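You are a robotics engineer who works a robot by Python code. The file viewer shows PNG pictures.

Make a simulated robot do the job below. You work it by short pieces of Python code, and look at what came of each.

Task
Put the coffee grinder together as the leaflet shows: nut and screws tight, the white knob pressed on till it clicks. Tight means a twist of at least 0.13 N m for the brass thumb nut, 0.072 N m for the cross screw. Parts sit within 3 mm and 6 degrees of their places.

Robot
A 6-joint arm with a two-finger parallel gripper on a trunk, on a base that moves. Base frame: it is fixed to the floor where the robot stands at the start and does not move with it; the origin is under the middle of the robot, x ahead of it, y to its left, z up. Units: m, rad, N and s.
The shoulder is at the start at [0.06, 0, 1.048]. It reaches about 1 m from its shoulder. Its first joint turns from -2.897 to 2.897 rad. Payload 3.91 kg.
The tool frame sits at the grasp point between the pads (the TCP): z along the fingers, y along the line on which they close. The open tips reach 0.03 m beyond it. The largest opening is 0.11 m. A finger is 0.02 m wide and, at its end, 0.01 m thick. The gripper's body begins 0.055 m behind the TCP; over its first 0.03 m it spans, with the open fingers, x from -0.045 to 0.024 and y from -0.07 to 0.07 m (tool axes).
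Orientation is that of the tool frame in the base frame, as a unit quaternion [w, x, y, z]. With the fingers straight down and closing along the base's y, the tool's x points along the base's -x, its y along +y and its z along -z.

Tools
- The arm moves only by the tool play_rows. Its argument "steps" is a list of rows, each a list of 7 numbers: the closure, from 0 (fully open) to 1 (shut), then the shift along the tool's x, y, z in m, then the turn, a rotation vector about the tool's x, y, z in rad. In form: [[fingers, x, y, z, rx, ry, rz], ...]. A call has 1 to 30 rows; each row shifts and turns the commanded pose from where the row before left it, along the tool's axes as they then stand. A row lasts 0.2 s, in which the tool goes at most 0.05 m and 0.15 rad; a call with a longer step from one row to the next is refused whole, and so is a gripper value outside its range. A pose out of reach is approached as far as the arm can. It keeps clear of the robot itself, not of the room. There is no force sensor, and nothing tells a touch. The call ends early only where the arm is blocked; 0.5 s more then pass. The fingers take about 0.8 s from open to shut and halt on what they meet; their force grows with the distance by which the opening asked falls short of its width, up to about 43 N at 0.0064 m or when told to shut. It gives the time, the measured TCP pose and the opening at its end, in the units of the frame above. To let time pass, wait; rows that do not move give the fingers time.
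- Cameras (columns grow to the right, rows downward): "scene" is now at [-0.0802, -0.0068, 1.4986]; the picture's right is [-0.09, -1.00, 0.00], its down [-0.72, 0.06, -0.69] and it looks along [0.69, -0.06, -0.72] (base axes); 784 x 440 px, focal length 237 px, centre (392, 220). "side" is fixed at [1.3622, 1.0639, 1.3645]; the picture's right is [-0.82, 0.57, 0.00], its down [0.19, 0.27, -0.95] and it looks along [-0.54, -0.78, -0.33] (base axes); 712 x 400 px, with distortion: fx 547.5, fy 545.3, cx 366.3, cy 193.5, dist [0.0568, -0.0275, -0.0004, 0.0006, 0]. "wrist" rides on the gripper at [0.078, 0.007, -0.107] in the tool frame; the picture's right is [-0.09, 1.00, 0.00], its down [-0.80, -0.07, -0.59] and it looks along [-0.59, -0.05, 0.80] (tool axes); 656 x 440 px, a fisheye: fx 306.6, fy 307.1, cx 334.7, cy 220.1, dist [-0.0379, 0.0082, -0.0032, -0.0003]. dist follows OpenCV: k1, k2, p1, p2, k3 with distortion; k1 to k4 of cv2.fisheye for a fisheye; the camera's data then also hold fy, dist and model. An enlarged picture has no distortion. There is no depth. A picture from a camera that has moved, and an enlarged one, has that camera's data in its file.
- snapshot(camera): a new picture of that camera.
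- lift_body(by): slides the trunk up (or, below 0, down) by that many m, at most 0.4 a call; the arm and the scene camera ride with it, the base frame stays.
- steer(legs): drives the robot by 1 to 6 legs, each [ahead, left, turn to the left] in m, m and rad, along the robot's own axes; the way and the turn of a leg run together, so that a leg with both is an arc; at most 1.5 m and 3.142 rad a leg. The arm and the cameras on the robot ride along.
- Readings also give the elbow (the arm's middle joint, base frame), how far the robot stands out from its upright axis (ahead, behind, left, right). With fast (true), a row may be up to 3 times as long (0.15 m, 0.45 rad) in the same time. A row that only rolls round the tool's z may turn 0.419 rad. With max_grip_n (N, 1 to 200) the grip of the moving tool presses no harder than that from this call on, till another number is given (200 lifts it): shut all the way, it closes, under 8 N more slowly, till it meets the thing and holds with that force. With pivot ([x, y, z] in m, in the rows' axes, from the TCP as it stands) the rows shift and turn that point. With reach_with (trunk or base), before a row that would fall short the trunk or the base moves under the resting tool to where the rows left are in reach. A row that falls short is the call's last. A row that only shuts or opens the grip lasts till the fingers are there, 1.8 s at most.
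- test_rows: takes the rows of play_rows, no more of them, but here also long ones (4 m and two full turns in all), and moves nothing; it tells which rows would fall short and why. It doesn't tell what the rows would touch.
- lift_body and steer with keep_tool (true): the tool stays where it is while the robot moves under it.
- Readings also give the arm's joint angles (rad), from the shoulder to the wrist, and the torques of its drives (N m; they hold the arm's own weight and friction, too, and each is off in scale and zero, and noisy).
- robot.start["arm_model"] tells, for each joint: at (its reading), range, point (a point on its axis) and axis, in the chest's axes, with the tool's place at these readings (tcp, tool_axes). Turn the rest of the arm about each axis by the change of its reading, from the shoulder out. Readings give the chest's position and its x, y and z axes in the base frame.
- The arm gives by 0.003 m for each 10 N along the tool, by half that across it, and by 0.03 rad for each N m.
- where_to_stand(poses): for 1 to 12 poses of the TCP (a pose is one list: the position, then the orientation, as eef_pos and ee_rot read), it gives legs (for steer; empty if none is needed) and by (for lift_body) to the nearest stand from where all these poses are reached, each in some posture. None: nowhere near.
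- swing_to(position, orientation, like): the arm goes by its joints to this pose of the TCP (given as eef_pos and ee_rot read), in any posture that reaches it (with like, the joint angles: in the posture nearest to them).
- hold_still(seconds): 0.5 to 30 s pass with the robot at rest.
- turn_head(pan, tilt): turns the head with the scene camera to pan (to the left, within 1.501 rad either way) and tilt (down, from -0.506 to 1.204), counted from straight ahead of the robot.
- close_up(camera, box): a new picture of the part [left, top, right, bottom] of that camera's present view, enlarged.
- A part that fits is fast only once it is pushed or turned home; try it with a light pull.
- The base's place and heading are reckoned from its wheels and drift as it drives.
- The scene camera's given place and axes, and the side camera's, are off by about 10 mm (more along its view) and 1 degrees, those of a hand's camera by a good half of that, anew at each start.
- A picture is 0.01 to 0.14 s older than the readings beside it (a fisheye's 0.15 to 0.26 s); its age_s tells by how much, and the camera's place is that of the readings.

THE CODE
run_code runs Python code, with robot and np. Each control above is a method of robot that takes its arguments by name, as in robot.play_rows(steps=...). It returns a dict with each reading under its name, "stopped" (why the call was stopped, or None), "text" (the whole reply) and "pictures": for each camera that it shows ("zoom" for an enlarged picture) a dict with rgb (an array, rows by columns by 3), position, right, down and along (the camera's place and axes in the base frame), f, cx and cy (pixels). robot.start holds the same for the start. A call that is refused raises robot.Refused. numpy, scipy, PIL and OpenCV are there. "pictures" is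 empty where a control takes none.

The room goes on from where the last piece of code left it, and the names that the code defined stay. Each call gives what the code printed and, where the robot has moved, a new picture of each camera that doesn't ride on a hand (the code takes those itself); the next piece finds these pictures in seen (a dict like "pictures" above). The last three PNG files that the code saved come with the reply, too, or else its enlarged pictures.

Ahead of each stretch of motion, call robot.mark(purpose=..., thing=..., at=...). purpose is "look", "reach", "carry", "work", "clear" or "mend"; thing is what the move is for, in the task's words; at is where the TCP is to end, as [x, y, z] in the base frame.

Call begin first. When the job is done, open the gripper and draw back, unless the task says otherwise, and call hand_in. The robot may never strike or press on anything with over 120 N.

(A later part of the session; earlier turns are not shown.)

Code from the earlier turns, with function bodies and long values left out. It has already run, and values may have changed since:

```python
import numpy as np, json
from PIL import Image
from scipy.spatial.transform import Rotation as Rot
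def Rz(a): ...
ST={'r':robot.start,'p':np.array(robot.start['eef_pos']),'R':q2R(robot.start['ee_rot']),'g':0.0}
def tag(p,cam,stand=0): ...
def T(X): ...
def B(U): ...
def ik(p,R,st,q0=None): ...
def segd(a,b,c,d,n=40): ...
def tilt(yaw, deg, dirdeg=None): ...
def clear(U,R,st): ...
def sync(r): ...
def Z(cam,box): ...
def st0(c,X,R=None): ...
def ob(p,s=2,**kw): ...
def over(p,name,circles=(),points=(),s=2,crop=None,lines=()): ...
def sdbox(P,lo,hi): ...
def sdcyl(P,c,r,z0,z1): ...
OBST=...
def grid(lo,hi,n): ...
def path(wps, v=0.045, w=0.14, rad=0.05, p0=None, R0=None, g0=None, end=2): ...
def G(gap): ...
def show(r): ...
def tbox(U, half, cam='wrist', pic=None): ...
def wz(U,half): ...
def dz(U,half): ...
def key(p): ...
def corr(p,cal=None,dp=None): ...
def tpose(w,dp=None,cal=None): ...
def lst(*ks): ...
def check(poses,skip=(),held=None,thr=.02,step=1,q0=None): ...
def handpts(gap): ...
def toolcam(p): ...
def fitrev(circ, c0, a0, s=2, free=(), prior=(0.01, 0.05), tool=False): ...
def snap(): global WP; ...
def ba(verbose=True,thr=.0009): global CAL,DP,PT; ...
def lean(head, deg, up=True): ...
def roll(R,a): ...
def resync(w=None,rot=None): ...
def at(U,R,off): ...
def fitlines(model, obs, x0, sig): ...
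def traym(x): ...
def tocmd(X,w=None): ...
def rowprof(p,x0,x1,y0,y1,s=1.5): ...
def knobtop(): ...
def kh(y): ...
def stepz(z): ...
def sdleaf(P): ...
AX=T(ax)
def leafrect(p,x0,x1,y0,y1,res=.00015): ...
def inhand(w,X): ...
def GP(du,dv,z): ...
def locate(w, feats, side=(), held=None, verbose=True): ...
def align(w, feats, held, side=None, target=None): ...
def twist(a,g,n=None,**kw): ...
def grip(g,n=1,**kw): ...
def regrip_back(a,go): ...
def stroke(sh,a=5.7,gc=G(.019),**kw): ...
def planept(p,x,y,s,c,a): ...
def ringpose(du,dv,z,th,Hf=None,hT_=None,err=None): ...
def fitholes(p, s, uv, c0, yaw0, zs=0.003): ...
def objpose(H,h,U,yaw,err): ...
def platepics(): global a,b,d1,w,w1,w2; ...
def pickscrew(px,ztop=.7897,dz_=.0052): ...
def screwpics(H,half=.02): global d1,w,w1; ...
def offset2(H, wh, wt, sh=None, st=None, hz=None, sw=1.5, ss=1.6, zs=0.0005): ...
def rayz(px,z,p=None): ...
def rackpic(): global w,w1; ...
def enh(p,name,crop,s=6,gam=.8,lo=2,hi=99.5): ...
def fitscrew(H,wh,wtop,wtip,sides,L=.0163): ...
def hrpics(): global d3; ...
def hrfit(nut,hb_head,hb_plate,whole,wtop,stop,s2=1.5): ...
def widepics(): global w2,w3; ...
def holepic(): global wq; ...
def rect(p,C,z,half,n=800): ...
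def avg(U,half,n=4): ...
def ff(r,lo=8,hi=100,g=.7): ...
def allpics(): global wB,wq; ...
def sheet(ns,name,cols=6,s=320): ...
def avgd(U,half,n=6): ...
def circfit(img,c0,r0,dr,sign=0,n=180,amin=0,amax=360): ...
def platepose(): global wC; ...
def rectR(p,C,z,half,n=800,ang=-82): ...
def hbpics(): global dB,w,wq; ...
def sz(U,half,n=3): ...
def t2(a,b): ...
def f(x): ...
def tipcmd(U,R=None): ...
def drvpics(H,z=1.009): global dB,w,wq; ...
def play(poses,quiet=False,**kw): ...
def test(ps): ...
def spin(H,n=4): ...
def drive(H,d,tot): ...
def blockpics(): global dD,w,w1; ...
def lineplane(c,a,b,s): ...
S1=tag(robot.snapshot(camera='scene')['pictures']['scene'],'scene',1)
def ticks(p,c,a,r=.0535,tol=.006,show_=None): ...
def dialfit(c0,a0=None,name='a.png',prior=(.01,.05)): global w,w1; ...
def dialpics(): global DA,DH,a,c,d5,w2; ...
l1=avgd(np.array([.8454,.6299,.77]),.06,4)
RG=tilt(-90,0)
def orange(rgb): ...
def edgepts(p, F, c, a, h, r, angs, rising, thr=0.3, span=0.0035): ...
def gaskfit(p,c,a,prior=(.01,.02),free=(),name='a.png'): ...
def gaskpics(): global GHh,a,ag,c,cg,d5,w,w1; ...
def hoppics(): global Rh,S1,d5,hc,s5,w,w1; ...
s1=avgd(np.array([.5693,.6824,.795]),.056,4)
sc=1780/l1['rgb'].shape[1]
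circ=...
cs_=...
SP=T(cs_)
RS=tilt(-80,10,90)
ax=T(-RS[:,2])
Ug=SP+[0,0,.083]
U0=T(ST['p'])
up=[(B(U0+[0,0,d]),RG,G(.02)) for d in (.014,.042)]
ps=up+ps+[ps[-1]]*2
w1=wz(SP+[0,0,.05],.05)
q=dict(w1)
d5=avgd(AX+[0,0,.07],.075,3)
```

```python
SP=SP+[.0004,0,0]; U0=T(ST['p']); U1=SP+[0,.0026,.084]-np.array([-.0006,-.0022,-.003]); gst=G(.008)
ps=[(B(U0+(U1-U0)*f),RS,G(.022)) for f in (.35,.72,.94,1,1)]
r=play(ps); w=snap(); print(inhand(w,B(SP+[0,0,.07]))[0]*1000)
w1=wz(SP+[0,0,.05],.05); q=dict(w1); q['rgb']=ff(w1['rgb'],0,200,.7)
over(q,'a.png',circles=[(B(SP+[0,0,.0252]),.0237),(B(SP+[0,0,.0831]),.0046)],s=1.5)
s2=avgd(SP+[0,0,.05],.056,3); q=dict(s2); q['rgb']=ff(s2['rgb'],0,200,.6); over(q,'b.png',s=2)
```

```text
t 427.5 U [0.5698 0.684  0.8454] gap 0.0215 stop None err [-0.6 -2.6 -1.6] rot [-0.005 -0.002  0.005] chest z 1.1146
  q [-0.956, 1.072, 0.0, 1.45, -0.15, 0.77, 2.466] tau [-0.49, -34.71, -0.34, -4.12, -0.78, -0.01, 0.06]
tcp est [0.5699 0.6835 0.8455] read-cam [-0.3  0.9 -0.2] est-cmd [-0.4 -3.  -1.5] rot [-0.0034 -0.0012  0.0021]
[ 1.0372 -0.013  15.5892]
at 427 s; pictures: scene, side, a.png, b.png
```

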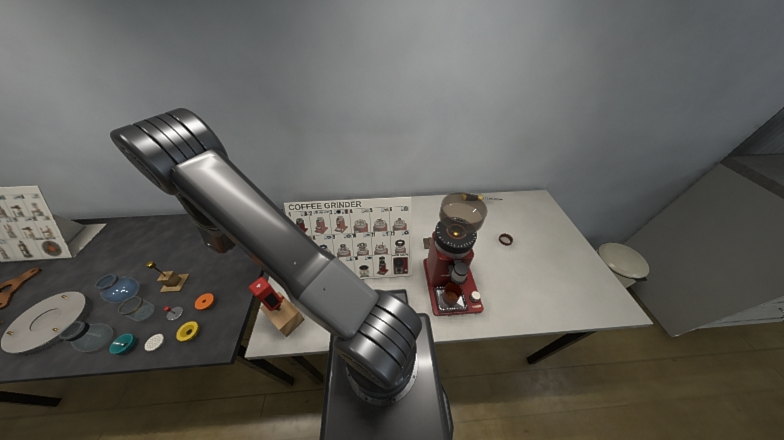

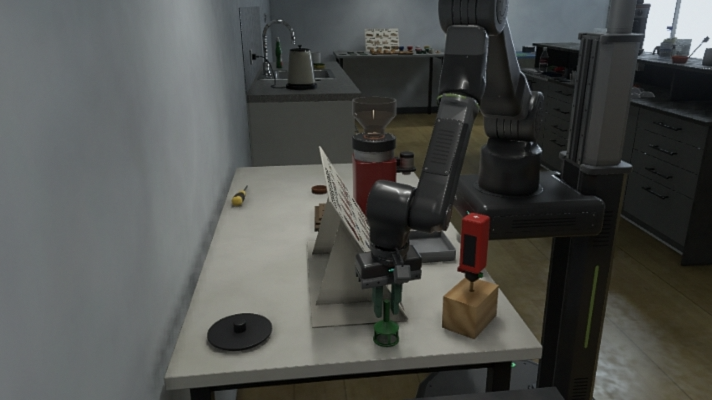

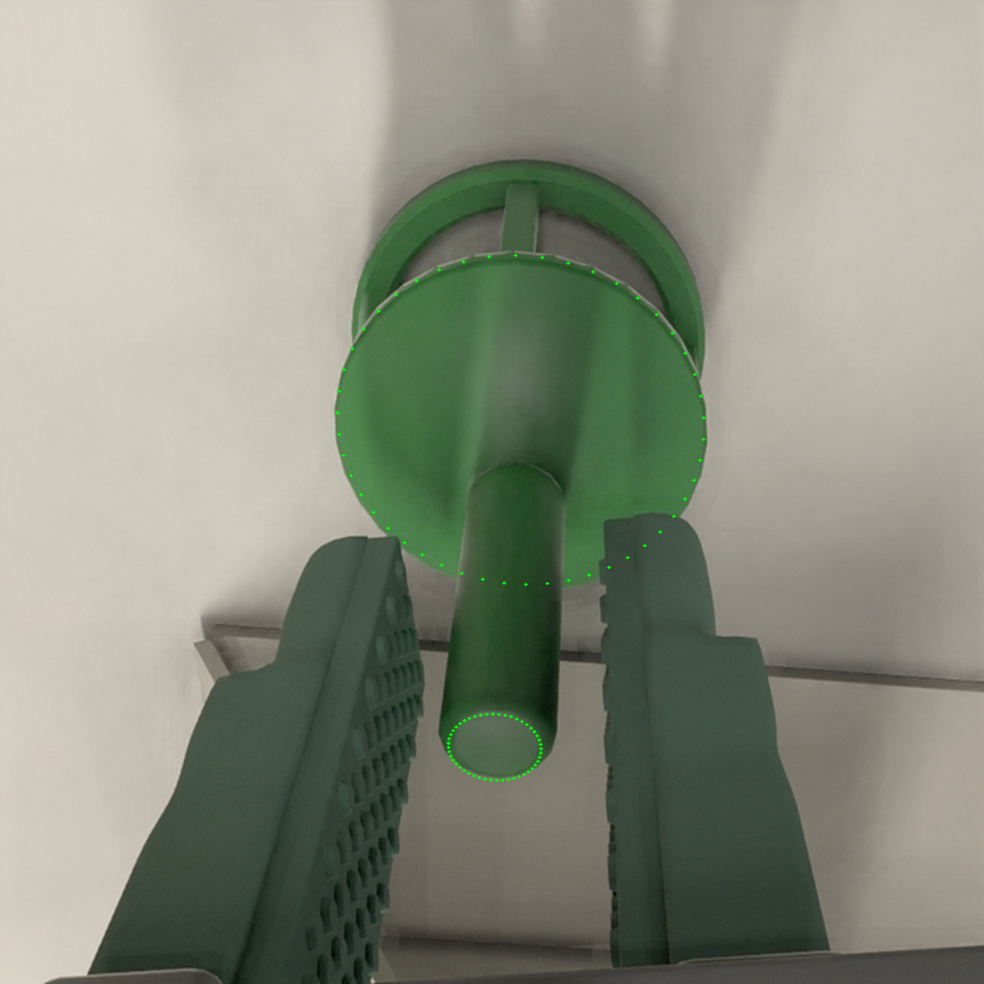

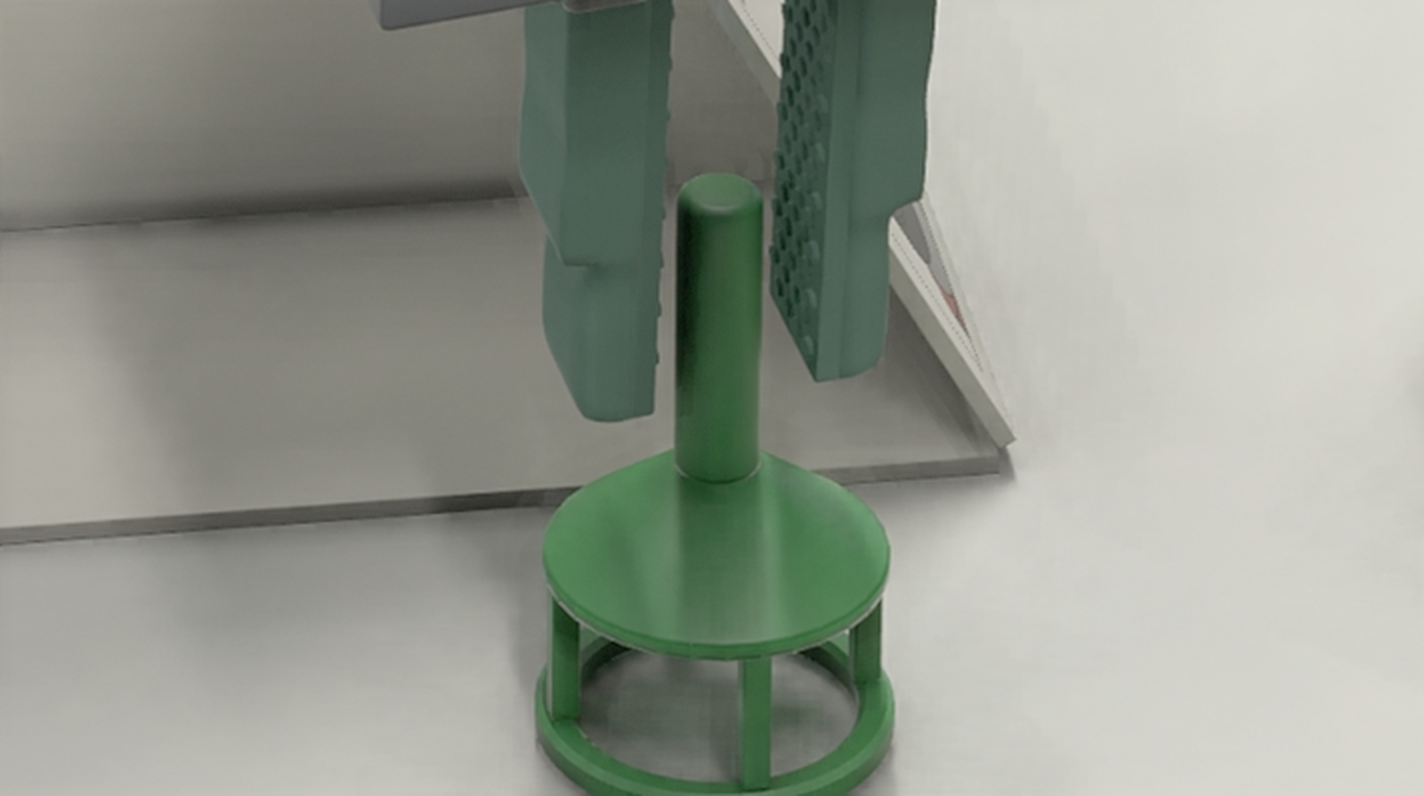

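```python
U0=T(ST['p'])
r=play([(B(U0),RS,G(.014)),(B(U0),RS,gst),(B(U0),RS,gst)])
w=snap(); hm,SA=inhand(w,B(SP+[0,0,.07])); SA[1]=0; SA/=np.linalg.norm(SA); hm[1]=0; SH=hm-SA*.07; print(SH*1000,SA)
tt,RR=tpose(w); Ra=Rot.align_vectors([RR@SA],[[0,0,1]])[0].as_matrix()
w1=wz(SP+[0,0,.05],.05); q=dict(w1); q['rgb']=ff(w1['rgb'],0,200,.7)
over(q,'a.png',circles=[(tt+RR@(SH+SA*.0252),.0237,Ra),(tt+RR@(SH+SA*.0831),.0046,Ra),(tt+RR@SH,.0246,Ra)],s=1.5)
Image.fromarray(ff(rectR(w1,SP,.764,.032,900,-90),0,200,.7)).save('b.png')
RS2=tilt(-91,np.degrees(np.arctan2(abs(SA[0]),abs(SA[2])))); print(T(RS2@SA))
HC=np.array([.5143,.0912,1.0235])
tgt=T(B(HC+[0,0,.032])-RS2@SH)-np.array([-.001,-.003,-.0015]); print(tgt)
ps=path([(U0+[0,.02,.18],RS,gst),(np.array([.59,.60,1.17]),RS,gst),(np.array([.61,.30,1.235]),RS2,gst),(np.array([.535,.12,1.245]),RS2,gst),(np.array([tgt[0],tgt[1],1.22]),RS2,gst),(tgt,RS2,gst)],v=.046,w=.14,rad=.03,end=3)
ps=[(B(U0+[0,0,.008]),RS,gst)]+ps+[ps[-1]]*2
check(ps,skip=('dial','nut','collar','plate','table','hopper','stopper'),thr=.03,held=.011); test(ps)
for p in ps:
    b=T(p[0]+p[1]@SH); print(b,round(float(OBST['leaflet'](b[None])[0])-.025,3),round(np.linalg.norm(b[:2]-HC[:2]),3))
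```

```text
t 428.8 U [0.5697 0.6838 0.8454] gap 0.0111 stop None err [-0.6 -2.8 -1.6] rot [-0.005 -0.003  0.002] chest z 1.1146
  q [-0.956, 1.072, 0.0, 1.45, -0.152, 0.77, 2.468] tau [-0.33, -33.99, -0.27, -4.52, -0.66, 0.13, -0.02]
tcp est [0.5699 0.6835 0.8455] read-cam [-0.3  0.7 -0.3] est-cmd [-0.5 -3.1 -1.5] rot [-0.0055 -0.002   0.0023]
[13.5103  0.     84.4744] [-0.1767  0.     -0.9843]
[-0.  0.  1.]
[0.5153 0.0958 1.1425]
n 27 close: {} 
 qmin [-0.98  0.14  0.    1.37 -0.19  0.79  1.27] qmax [ 0.38  1.06  0.    1.81 -0.11  1.41  2.46] maxstep 0.12
every row is in reach
[0.568  0.685  0.7695] 0.046 0.596
[0.568  0.6879 0.7876] 0.044 0.599
[0.568  0.6927 0.831 ] 0.043 0.604
[0.568  0.6976 0.8745] 0.048 0.609
[0.568  0.7021 0.918 ] 0.058 0.613
[0.5706 0.691  0.9596] 0.057 0.602
[0.5753 0.6654 0.9947] 0.05 0.577
[0.5801 0.6394 1.0295] 0.053 0.552
[0.5849 0.6133 1.0643] 0.065 0.527
[0.5891 0.5777 1.0884] 0.074 0.492
[0.5924 0.5352 1.0982] 0.078 0.451
[0.5955 0.4926 1.1074] 0.083 0.41
[0.5987 0.4499 1.1167] 0.088 0.369
[0.6019 0.4073 1.1259] 0.094 0.328
[0.6051 0.3646 1.1351] 0.1 0.288
[0.608  0.3219 1.1443] 0.107 0.249
[0.6016 0.2793 1.1504] 0.115 0.207
[0.5852 0.2389 1.1528] 0.125 0.164
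[0.5684 0.1985 1.155 ] 0.137 0.12
[0.5516 0.1582 1.1573] 0.156 0.077
[0.5331 0.1192 1.1534] 0.179 0.034
[0.517  0.0963 1.1223] 0.184 0.006
[0.5153 0.0942 1.0898] 0.173 0.003
[0.5153 0.0942 1.0679] 0.164 0.003
[0.5153 0.0942 1.057 ] 0.16 0.003
[0.5153 0.0942 1.057 ] 0.16 0.003
[0.5153 0.0942 1.057 ] 0.16 0.003
at 429 s; pictures: scene, side, a.png, b.png
```

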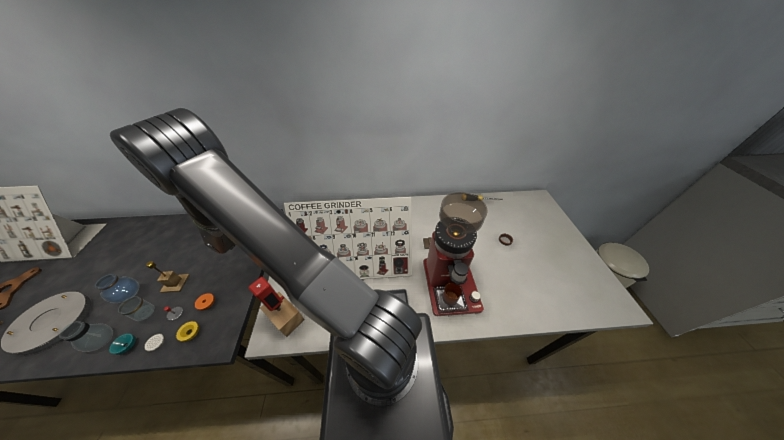

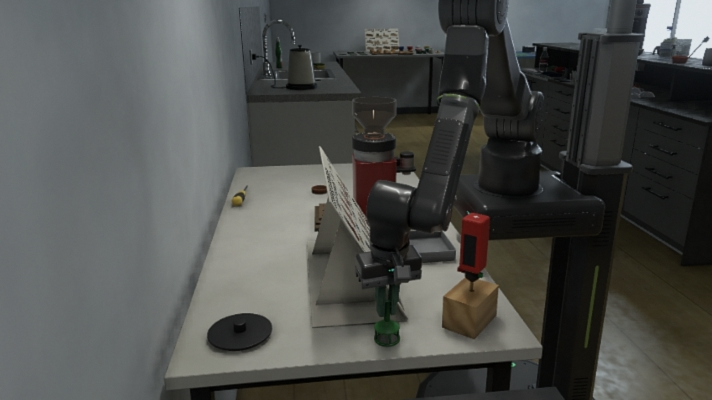

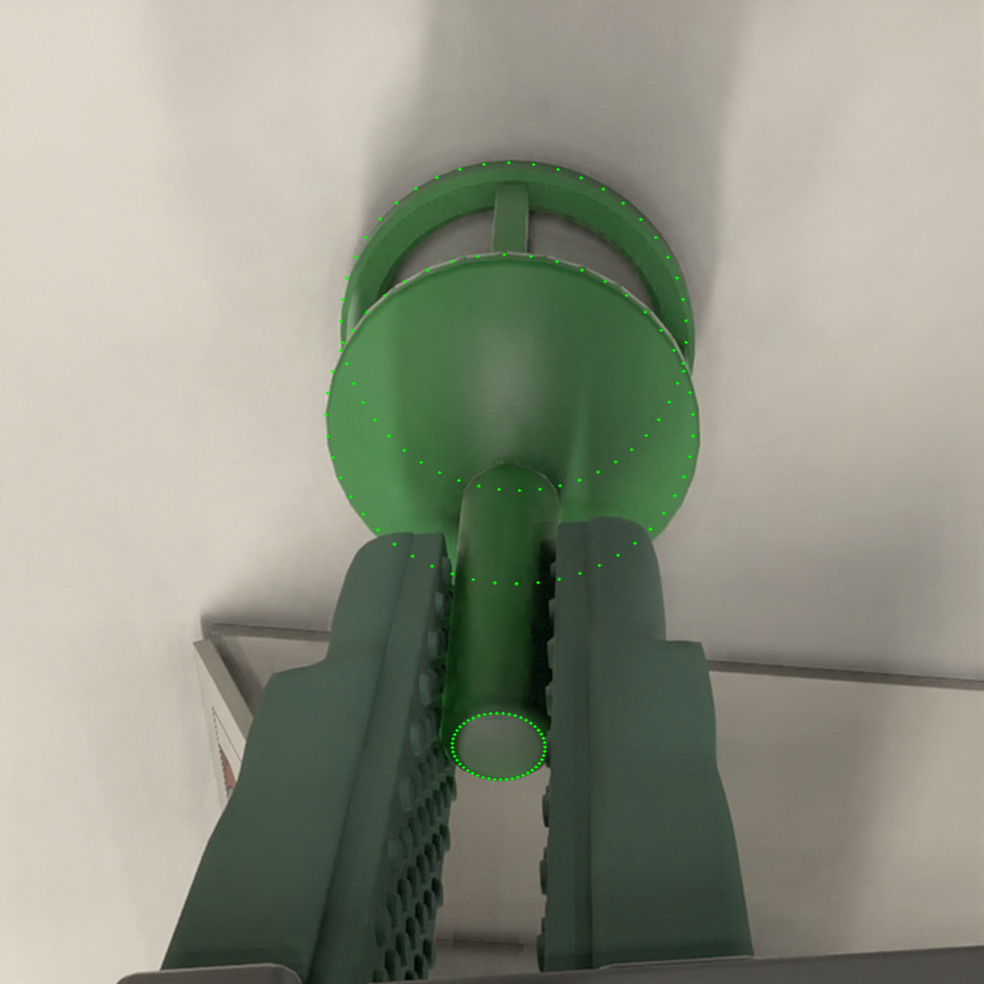

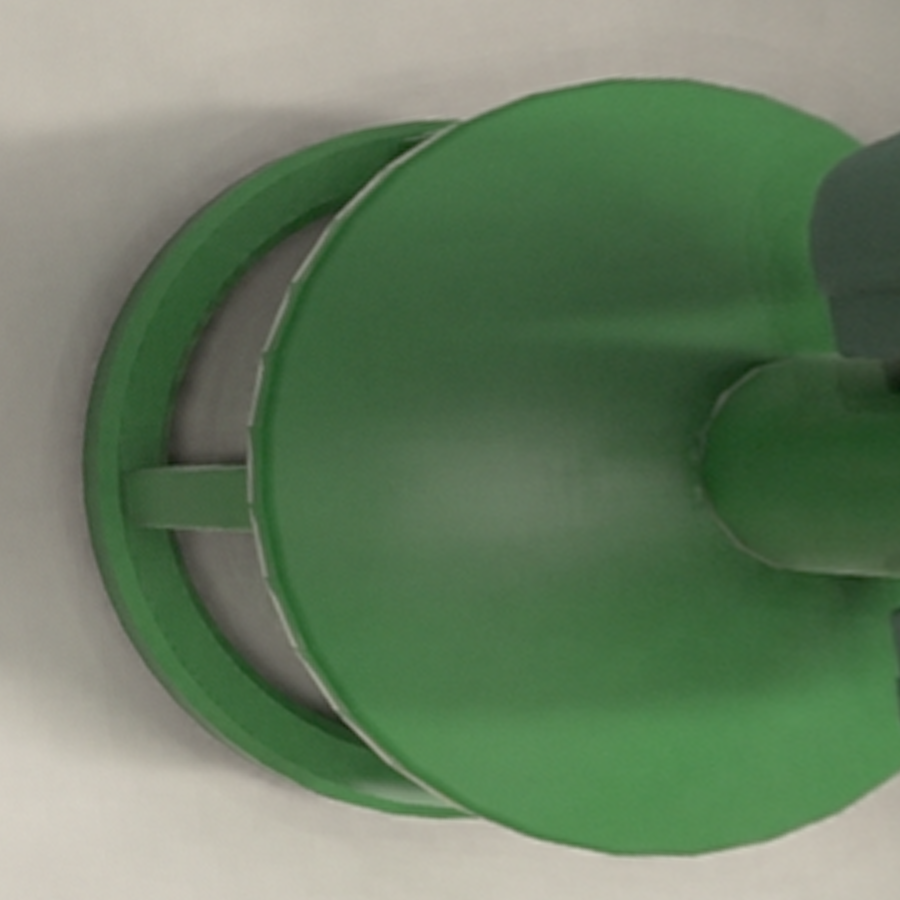

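```python
RS2=tilt(-85,np.degrees(np.arctan2(abs(SA[0]),abs(SA[2]))))
tgt=T(B(HC+[0,0,.030])-RS2@SH)-np.array([-.001,-.003,-.0015])
ps=path([(U0+[0,.02,.18],RS,gst),(np.array([.59,.60,1.17]),RS,gst),(np.array([.61,.30,1.235]),RS2,gst),(np.array([.535,.12,1.245]),RS2,gst),(np.array([tgt[0],tgt[1],1.225]),RS2,gst),(tgt,RS2,gst)],v=.046,w=.14,rad=.03,end=3)
ps=[(B(U0+[0,0,.008]),RS,gst)]+ps+[ps[-1]]*2; test(ps)
robot.mark(purpose='carry',thing='green stopper',at=B(tgt-[0,0,.03]).tolist())
r=play(ps)
def stpics():
    global w,w1,d5,S1,s5,sc_,Ra
    w=snap(); tt,RR=tpose(w); sc_=tt+RR@SH; Ra=Rot.align_vectors([RR@SA],[[0,0,1]])[0].as_matrix(); print('base pred',T(sc_),T(RR@SA))
    w1=avg(HC+[0,0,.03],.05,2); q=dict(w1); q['rgb']=ff(w1['rgb'],0,170,.6); over(q,'a.png',circles=[(sc_,.0246,Ra),(B(HC+[0,0,.0205]),.026)],s=1.5)
    d5=avgd(AX+[0,0,.055],.05,4); q=dict(d5); q['rgb']=ff(d5['rgb'],20,130,.8); over(q,'b.png',circles=[(sc_,.0246,Ra)],s=2.5)
    S1=tag(robot.snapshot(camera='scene')['pictures']['scene'],'scene',1); s5=sz(HC+[0,0,.03],.055,4); q=dict(s5); q['rgb']=ff(s5['rgb'],0,160,.7); over(q,'c.png',circles=[(sc_,.0246,Ra)],s=2)
stpics()
```

```text
every row is in reach
t 434.9 U [0.5145 0.0939 1.1395] gap 0.0111 stop None err [-0.7 -2.  -1. ] rot [-0.003 -0.004  0.003] chest z 1.1144
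  q [0.389, 0.234, 0.0, 1.829, -0.188, 1.0, 1.189] tau [-0.24, -13.98, -0.26, -8.71, -1.17, -0.15, 0.01]
tcp est [0.5137 0.0936 1.1392] read-cam [1.5 0.6 0.5] est-cmd [-1.4 -2.2 -1.3] rot [-0.0037 -0.0039 -0.0011]
base pred [0.5142 0.0916 1.0537] [-0.0039  0.0037  1.    ]
at 435 s; pictures: scene, side, a.png, b.png, c.png
```

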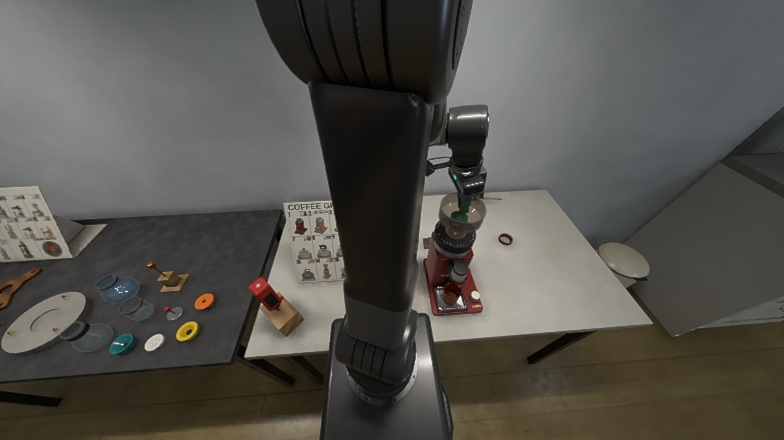

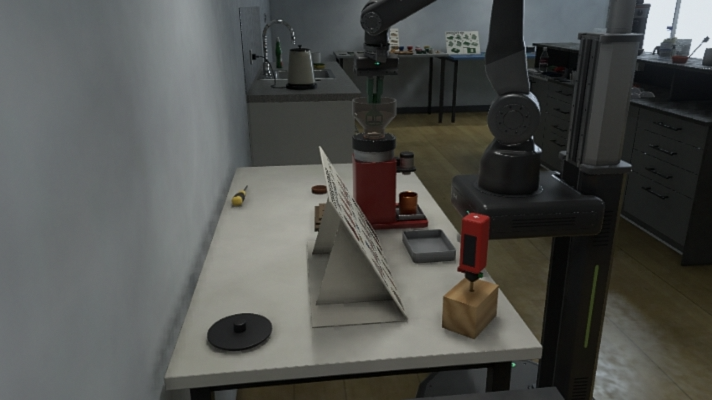

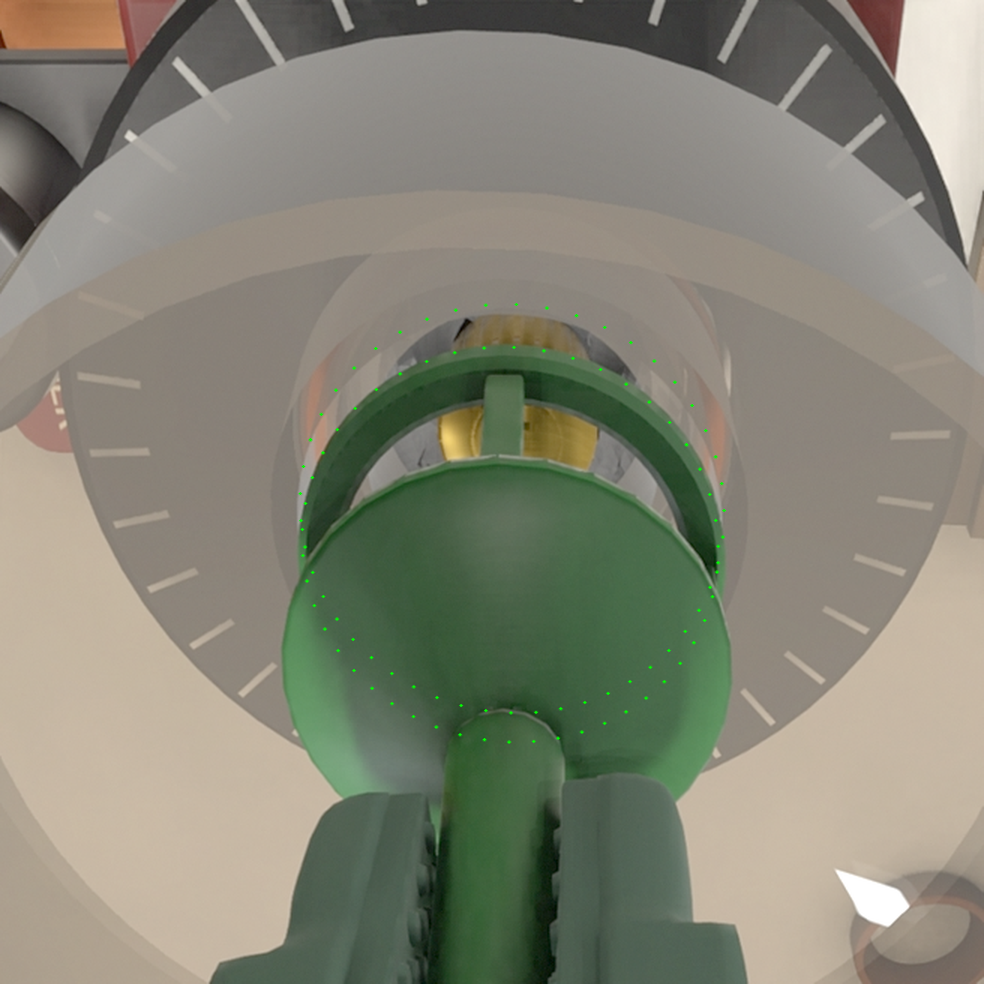

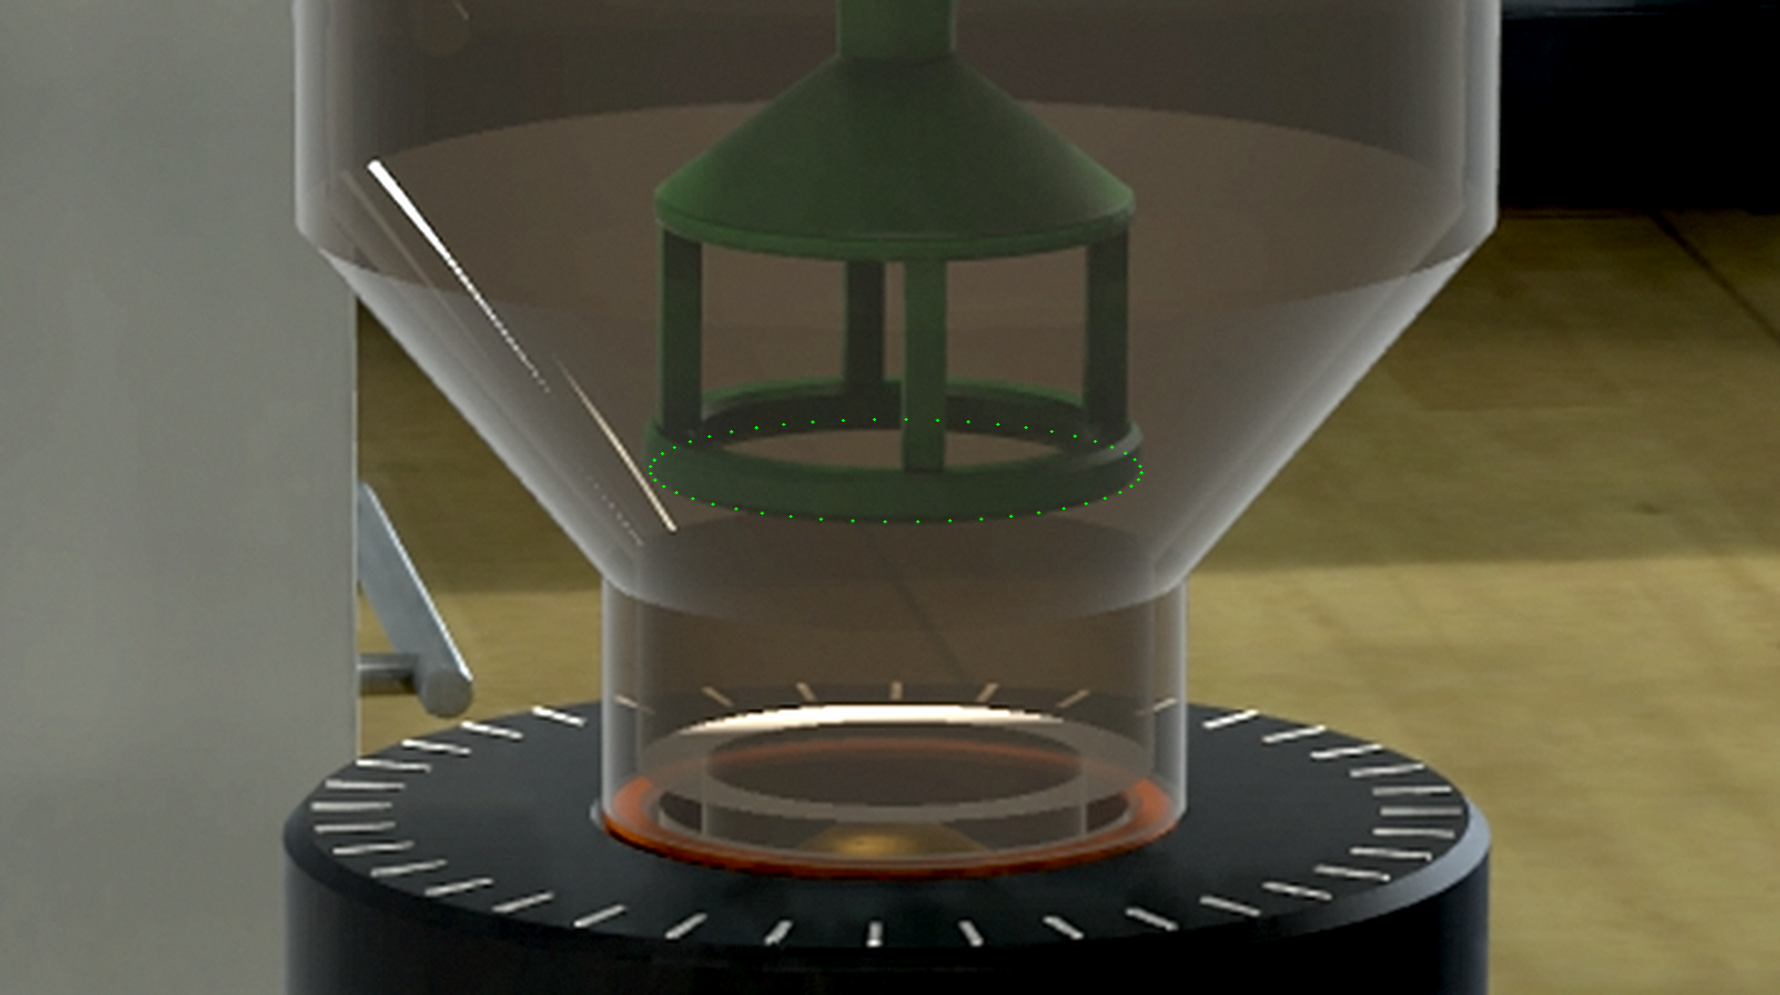

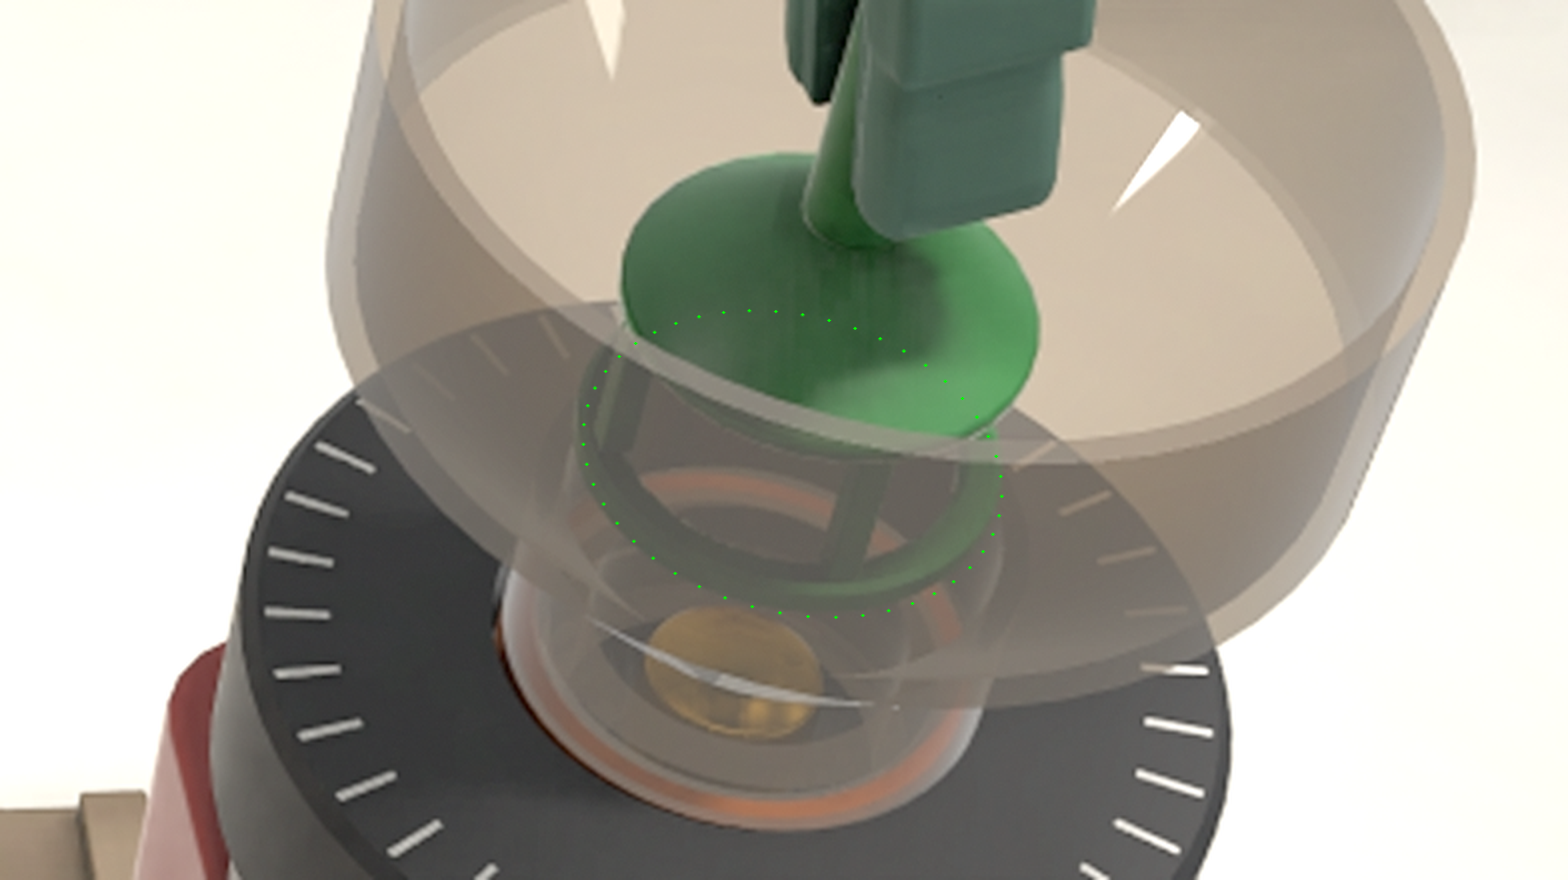

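```python
ns=[[d5,0,.0295,[(603,805),(625,830),(700,854),(800,867),(900,870),(1000,866),(1100,851),(1165,830),(1186,806)],2.5],
    [s5,0,.0295,[(501,615),(508,652),(528,690),(580,748),(640,788),(720,818),(800,828),(880,816),(940,782),(975,732)],2]]
cnk,_,_=fitrev(ns,B([.5143,.0912,1.0195]),[0,0,1],prior=(.01,.002),free=[(0,'r'),(1,'r')])
ss=[[d5,0,.0246,[(647,470),(680,494),(760,513),(890,522),(1020,514),(1105,494),(1140,470)],2.5],
    [s5,0,.0246,[(578,440),(590,482),(630,540),(700,587),(770,610),(840,617),(910,604),(965,568)],2],
    [s5,.027,.0238,[(622,275),(640,220),(700,172),(790,153),(1010,258),(1040,325),(1025,385)],2],
    [d5,.0252,.0238,[(656,212),(700,240),(800,257),(900,261),(1000,256),(1090,240),(1133,213)],2.5]]
cst,ast,_=fitrev(ss,sc_,[0,0,1],prior=(.01,.01),free=[(2,'h'),(3,'h')])
print('stopper-neck',T(cst-cnk)*1000)
```

```text
c [0.5144 0.0904 1.0195] +- [0.12 0.15 0.13] axis [ 0.0005 -0.      1.    ] h,r [[0.0, 0.0296], [0.0, 0.0293]] rms px 1.23
c [0.5144 0.0924 1.0539] +- [0.12 0.14 0.12] axis [0.0002 0.0059 1.    ] h,r [[0.0, 0.0246], [0.0, 0.0246], [0.0273, 0.0238], [0.0259, 0.0238]] rms px 0.93
stopper-neck [ 0.0105  1.947  34.4186]
at 435 s; pictures: none, as the robot has not moved
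```

```python
U0=T(ST['p'])
ps=[(B(U0+d),RS2,gst) for d in ([0,-.0017,-.003],[0,-.0017,-.008],[0,-.0017,-.014],[0,-.0017,-.021],[0,-.0017,-.027],[0,-.0017,-.030],[0,-.0017,-.030],[0,-.0017,-.030])]
r=play(ps); stpics()
```

```text
t 436.6 U [0.5146 0.0906 1.1089] gap 0.0111 stop None err [-0.5 -3.6 -1.6] rot [-0.004 -0.001  0.006] chest z 1.1145
  q [0.394, 0.284, 0.0, 1.873, -0.202, 0.908, 1.206] tau [-0.38, -14.44, -0.35, -6.78, -0.64, -0.05, 0.0]
tcp est [0.5146 0.0903 1.1091] read-cam [ 0.1  0.4 -0.3] est-cmd [-0.6 -3.8 -1.5] rot [-0.0033 -0.0034  0.0022]
base pred [0.515  0.0884 1.0235] [-0.0034  0.0033  1.    ]
at 437 s; pictures: scene, side, a.png, b.png, c.png
```

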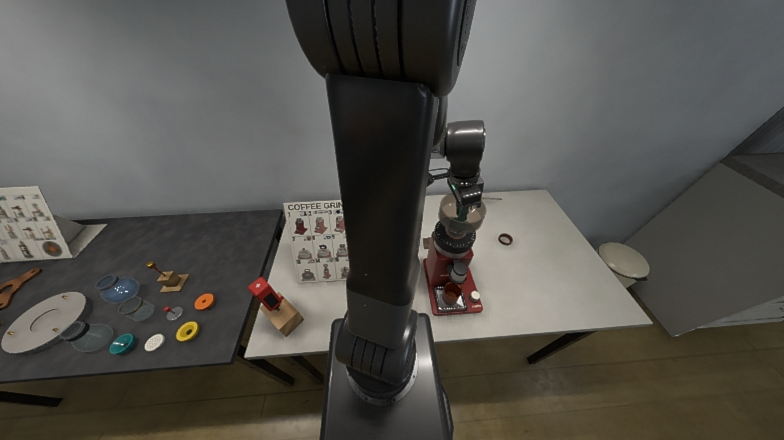

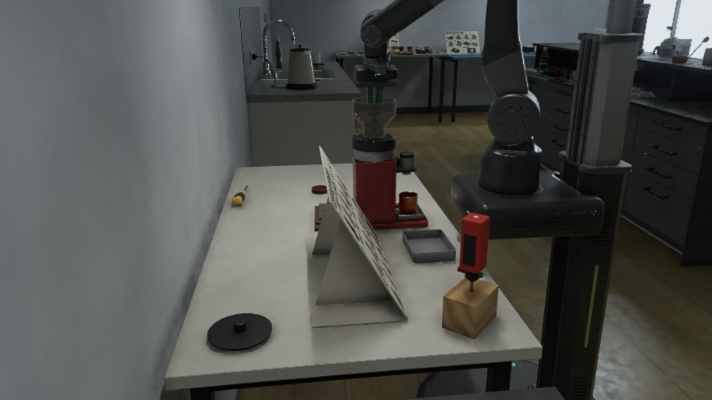

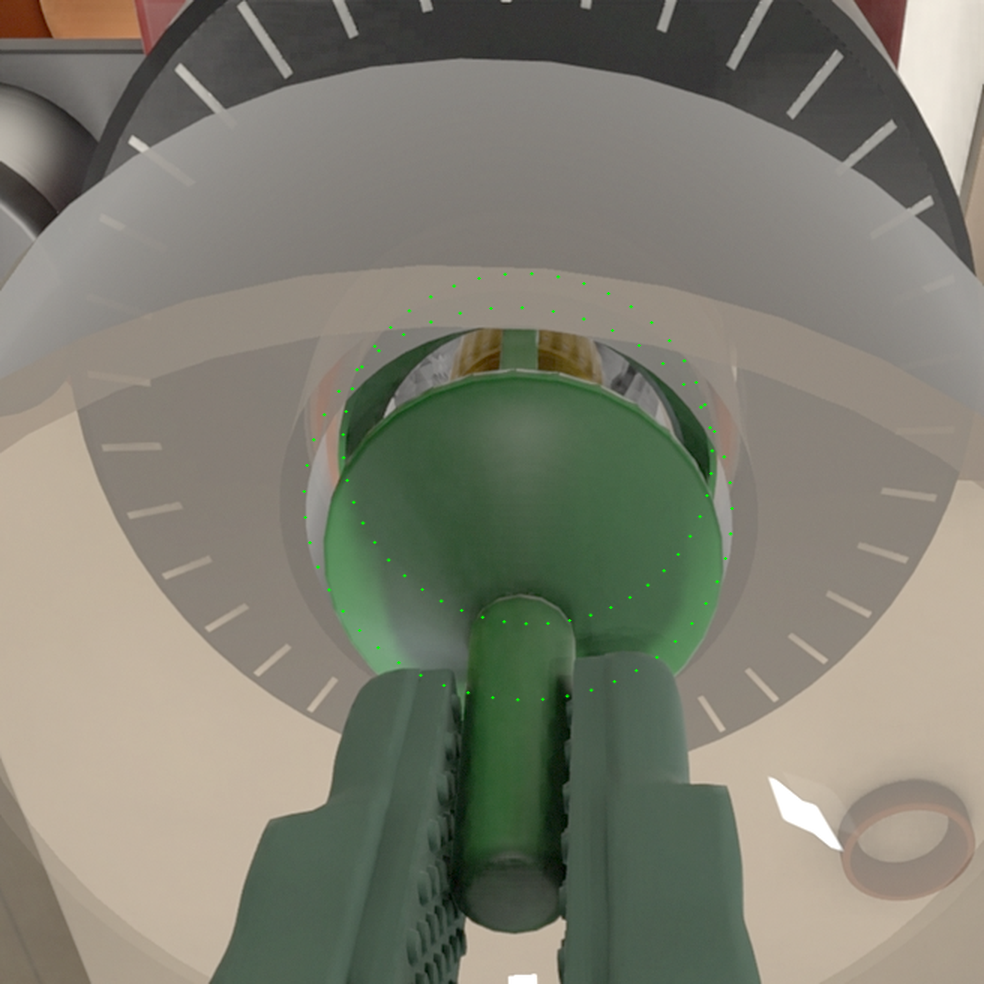

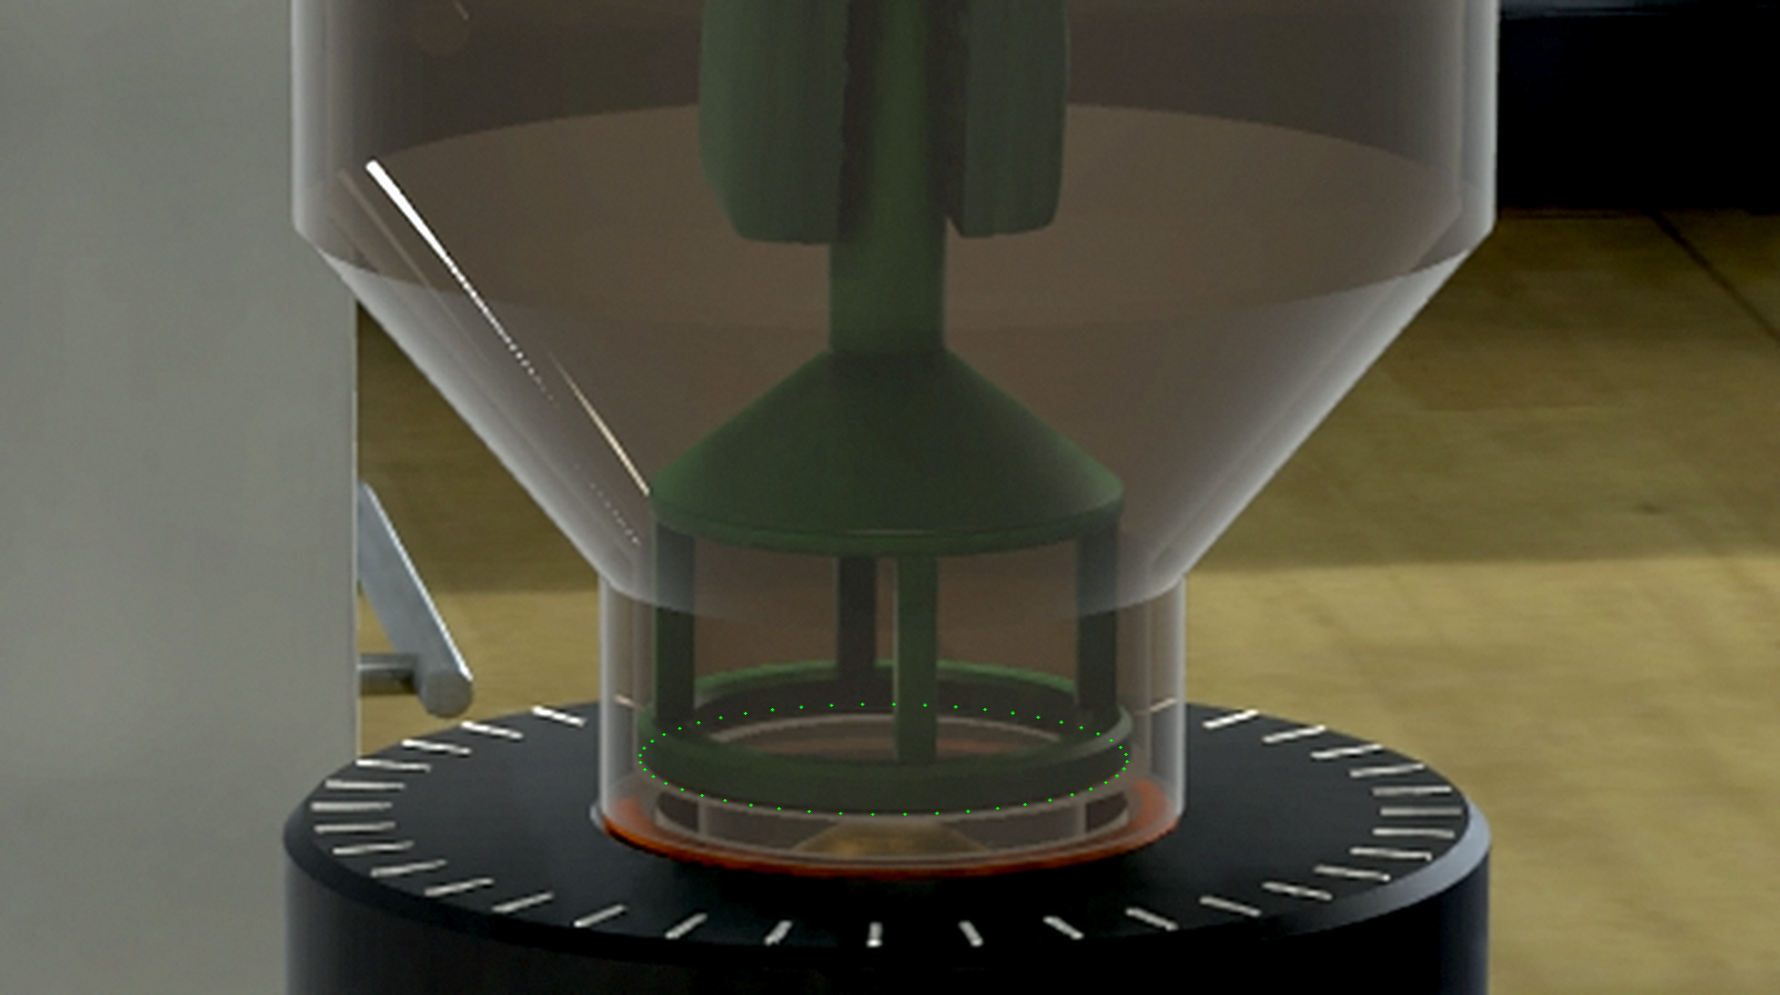

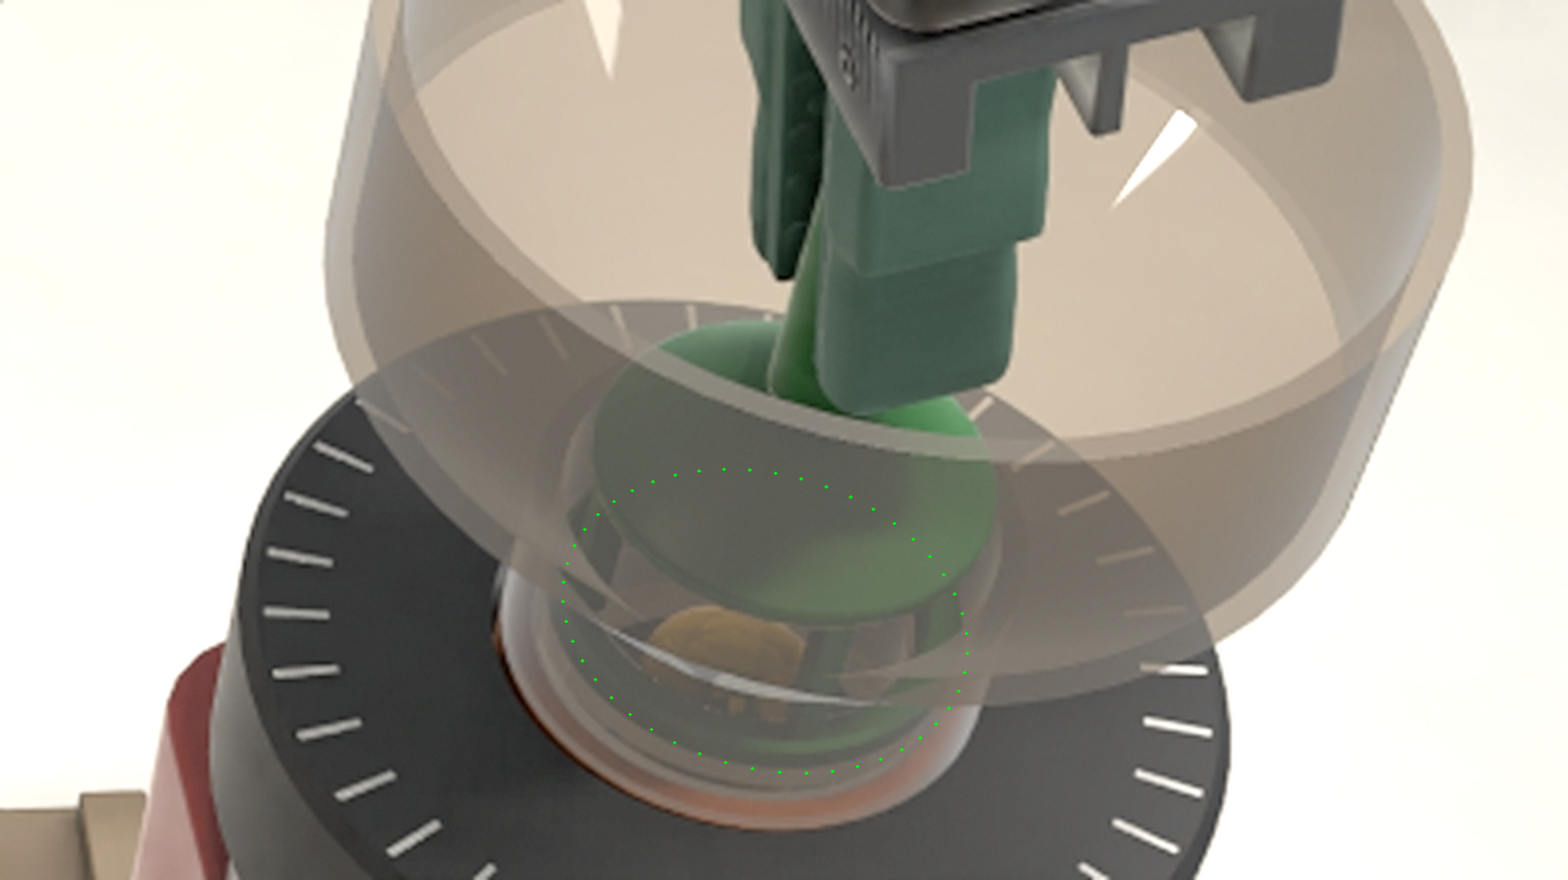

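```python
U0=T(ST['p']); robot.mark(purpose='clear',thing='green stopper',at=B(U0+[0,0,.06]).tolist())
r=play([(B(U0+[0,0,-.0004]),RS2,G(.024))])
LP=np.array([.8458,.6311,.760]); RL=tilt(-90,0); UL=LP+[0,0,.0435]; ECL=np.array([0,-.0022,-.002])
up=[(B(U0+[0,0,d]),RS2,G(.024)) for d in (.018,.055)]
ps=path([(U0+[0.005,.01,.075],RS2,G(.024)),(np.array([.62,.22,1.18]),RS2,G(.04)),(np.array([.78,.52,1.12]),RL,G(.04)),(UL-ECL+[0,0,.15],RL,G(.04)),(UL-ECL+[0,0,.03],RL,G(.04))],v=.047,w=.14,rad=.03,end=3,p0=B(U0+[0,0,.055]))
ps=up+ps+[ps[-1]]*2; print(np.array([T(p[0]) for p in ps[:5]]))
check(ps+[(B(UL),RL,G(.04))],skip=('dial','nut','collar','plate','table','hopper','stopper','lid'),thr=.04); test(ps)
d5=avgd(AX+[0,0,.055],.05,4); q=dict(d5); q['rgb']=ff(d5['rgb'],20,130,.8); over(q,'b.png',s=2.5)
```

```text
t 437.4 U [0.5142 0.0911 1.1088] gap 0.0243 stop None err [-0.9 -3.  -1.3] rot [-0.004 -0.001  0.006] chest z 1.1144
  q [0.394, 0.286, 0.0, 1.874, -0.202, 0.906, 1.206] tau [-0.45, -16.11, -0.23, -7.57, -1.15, -0.13, 0.05]
[[0.5152 0.0941 1.1285]
 [0.5152 0.0941 1.1655]
 [0.5259 0.1099 1.181 ]
 [0.5539 0.1433 1.1837]
 [0.5827 0.1767 1.1821]]
n 26 close: {('fore', 'leaflet'): (0.031, 25), ('forelat', 'leaflet'): (0.025, 25)} 
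 qmin [-0.55  0.18  0.    0.68 -0.19  0.97  1.18] qmax [ 0.38  1.41  0.    1.84 -0.    1.32  2.12] maxstep 0.11
every row is in reach
at 437 s; pictures: scene, side, b.png
```

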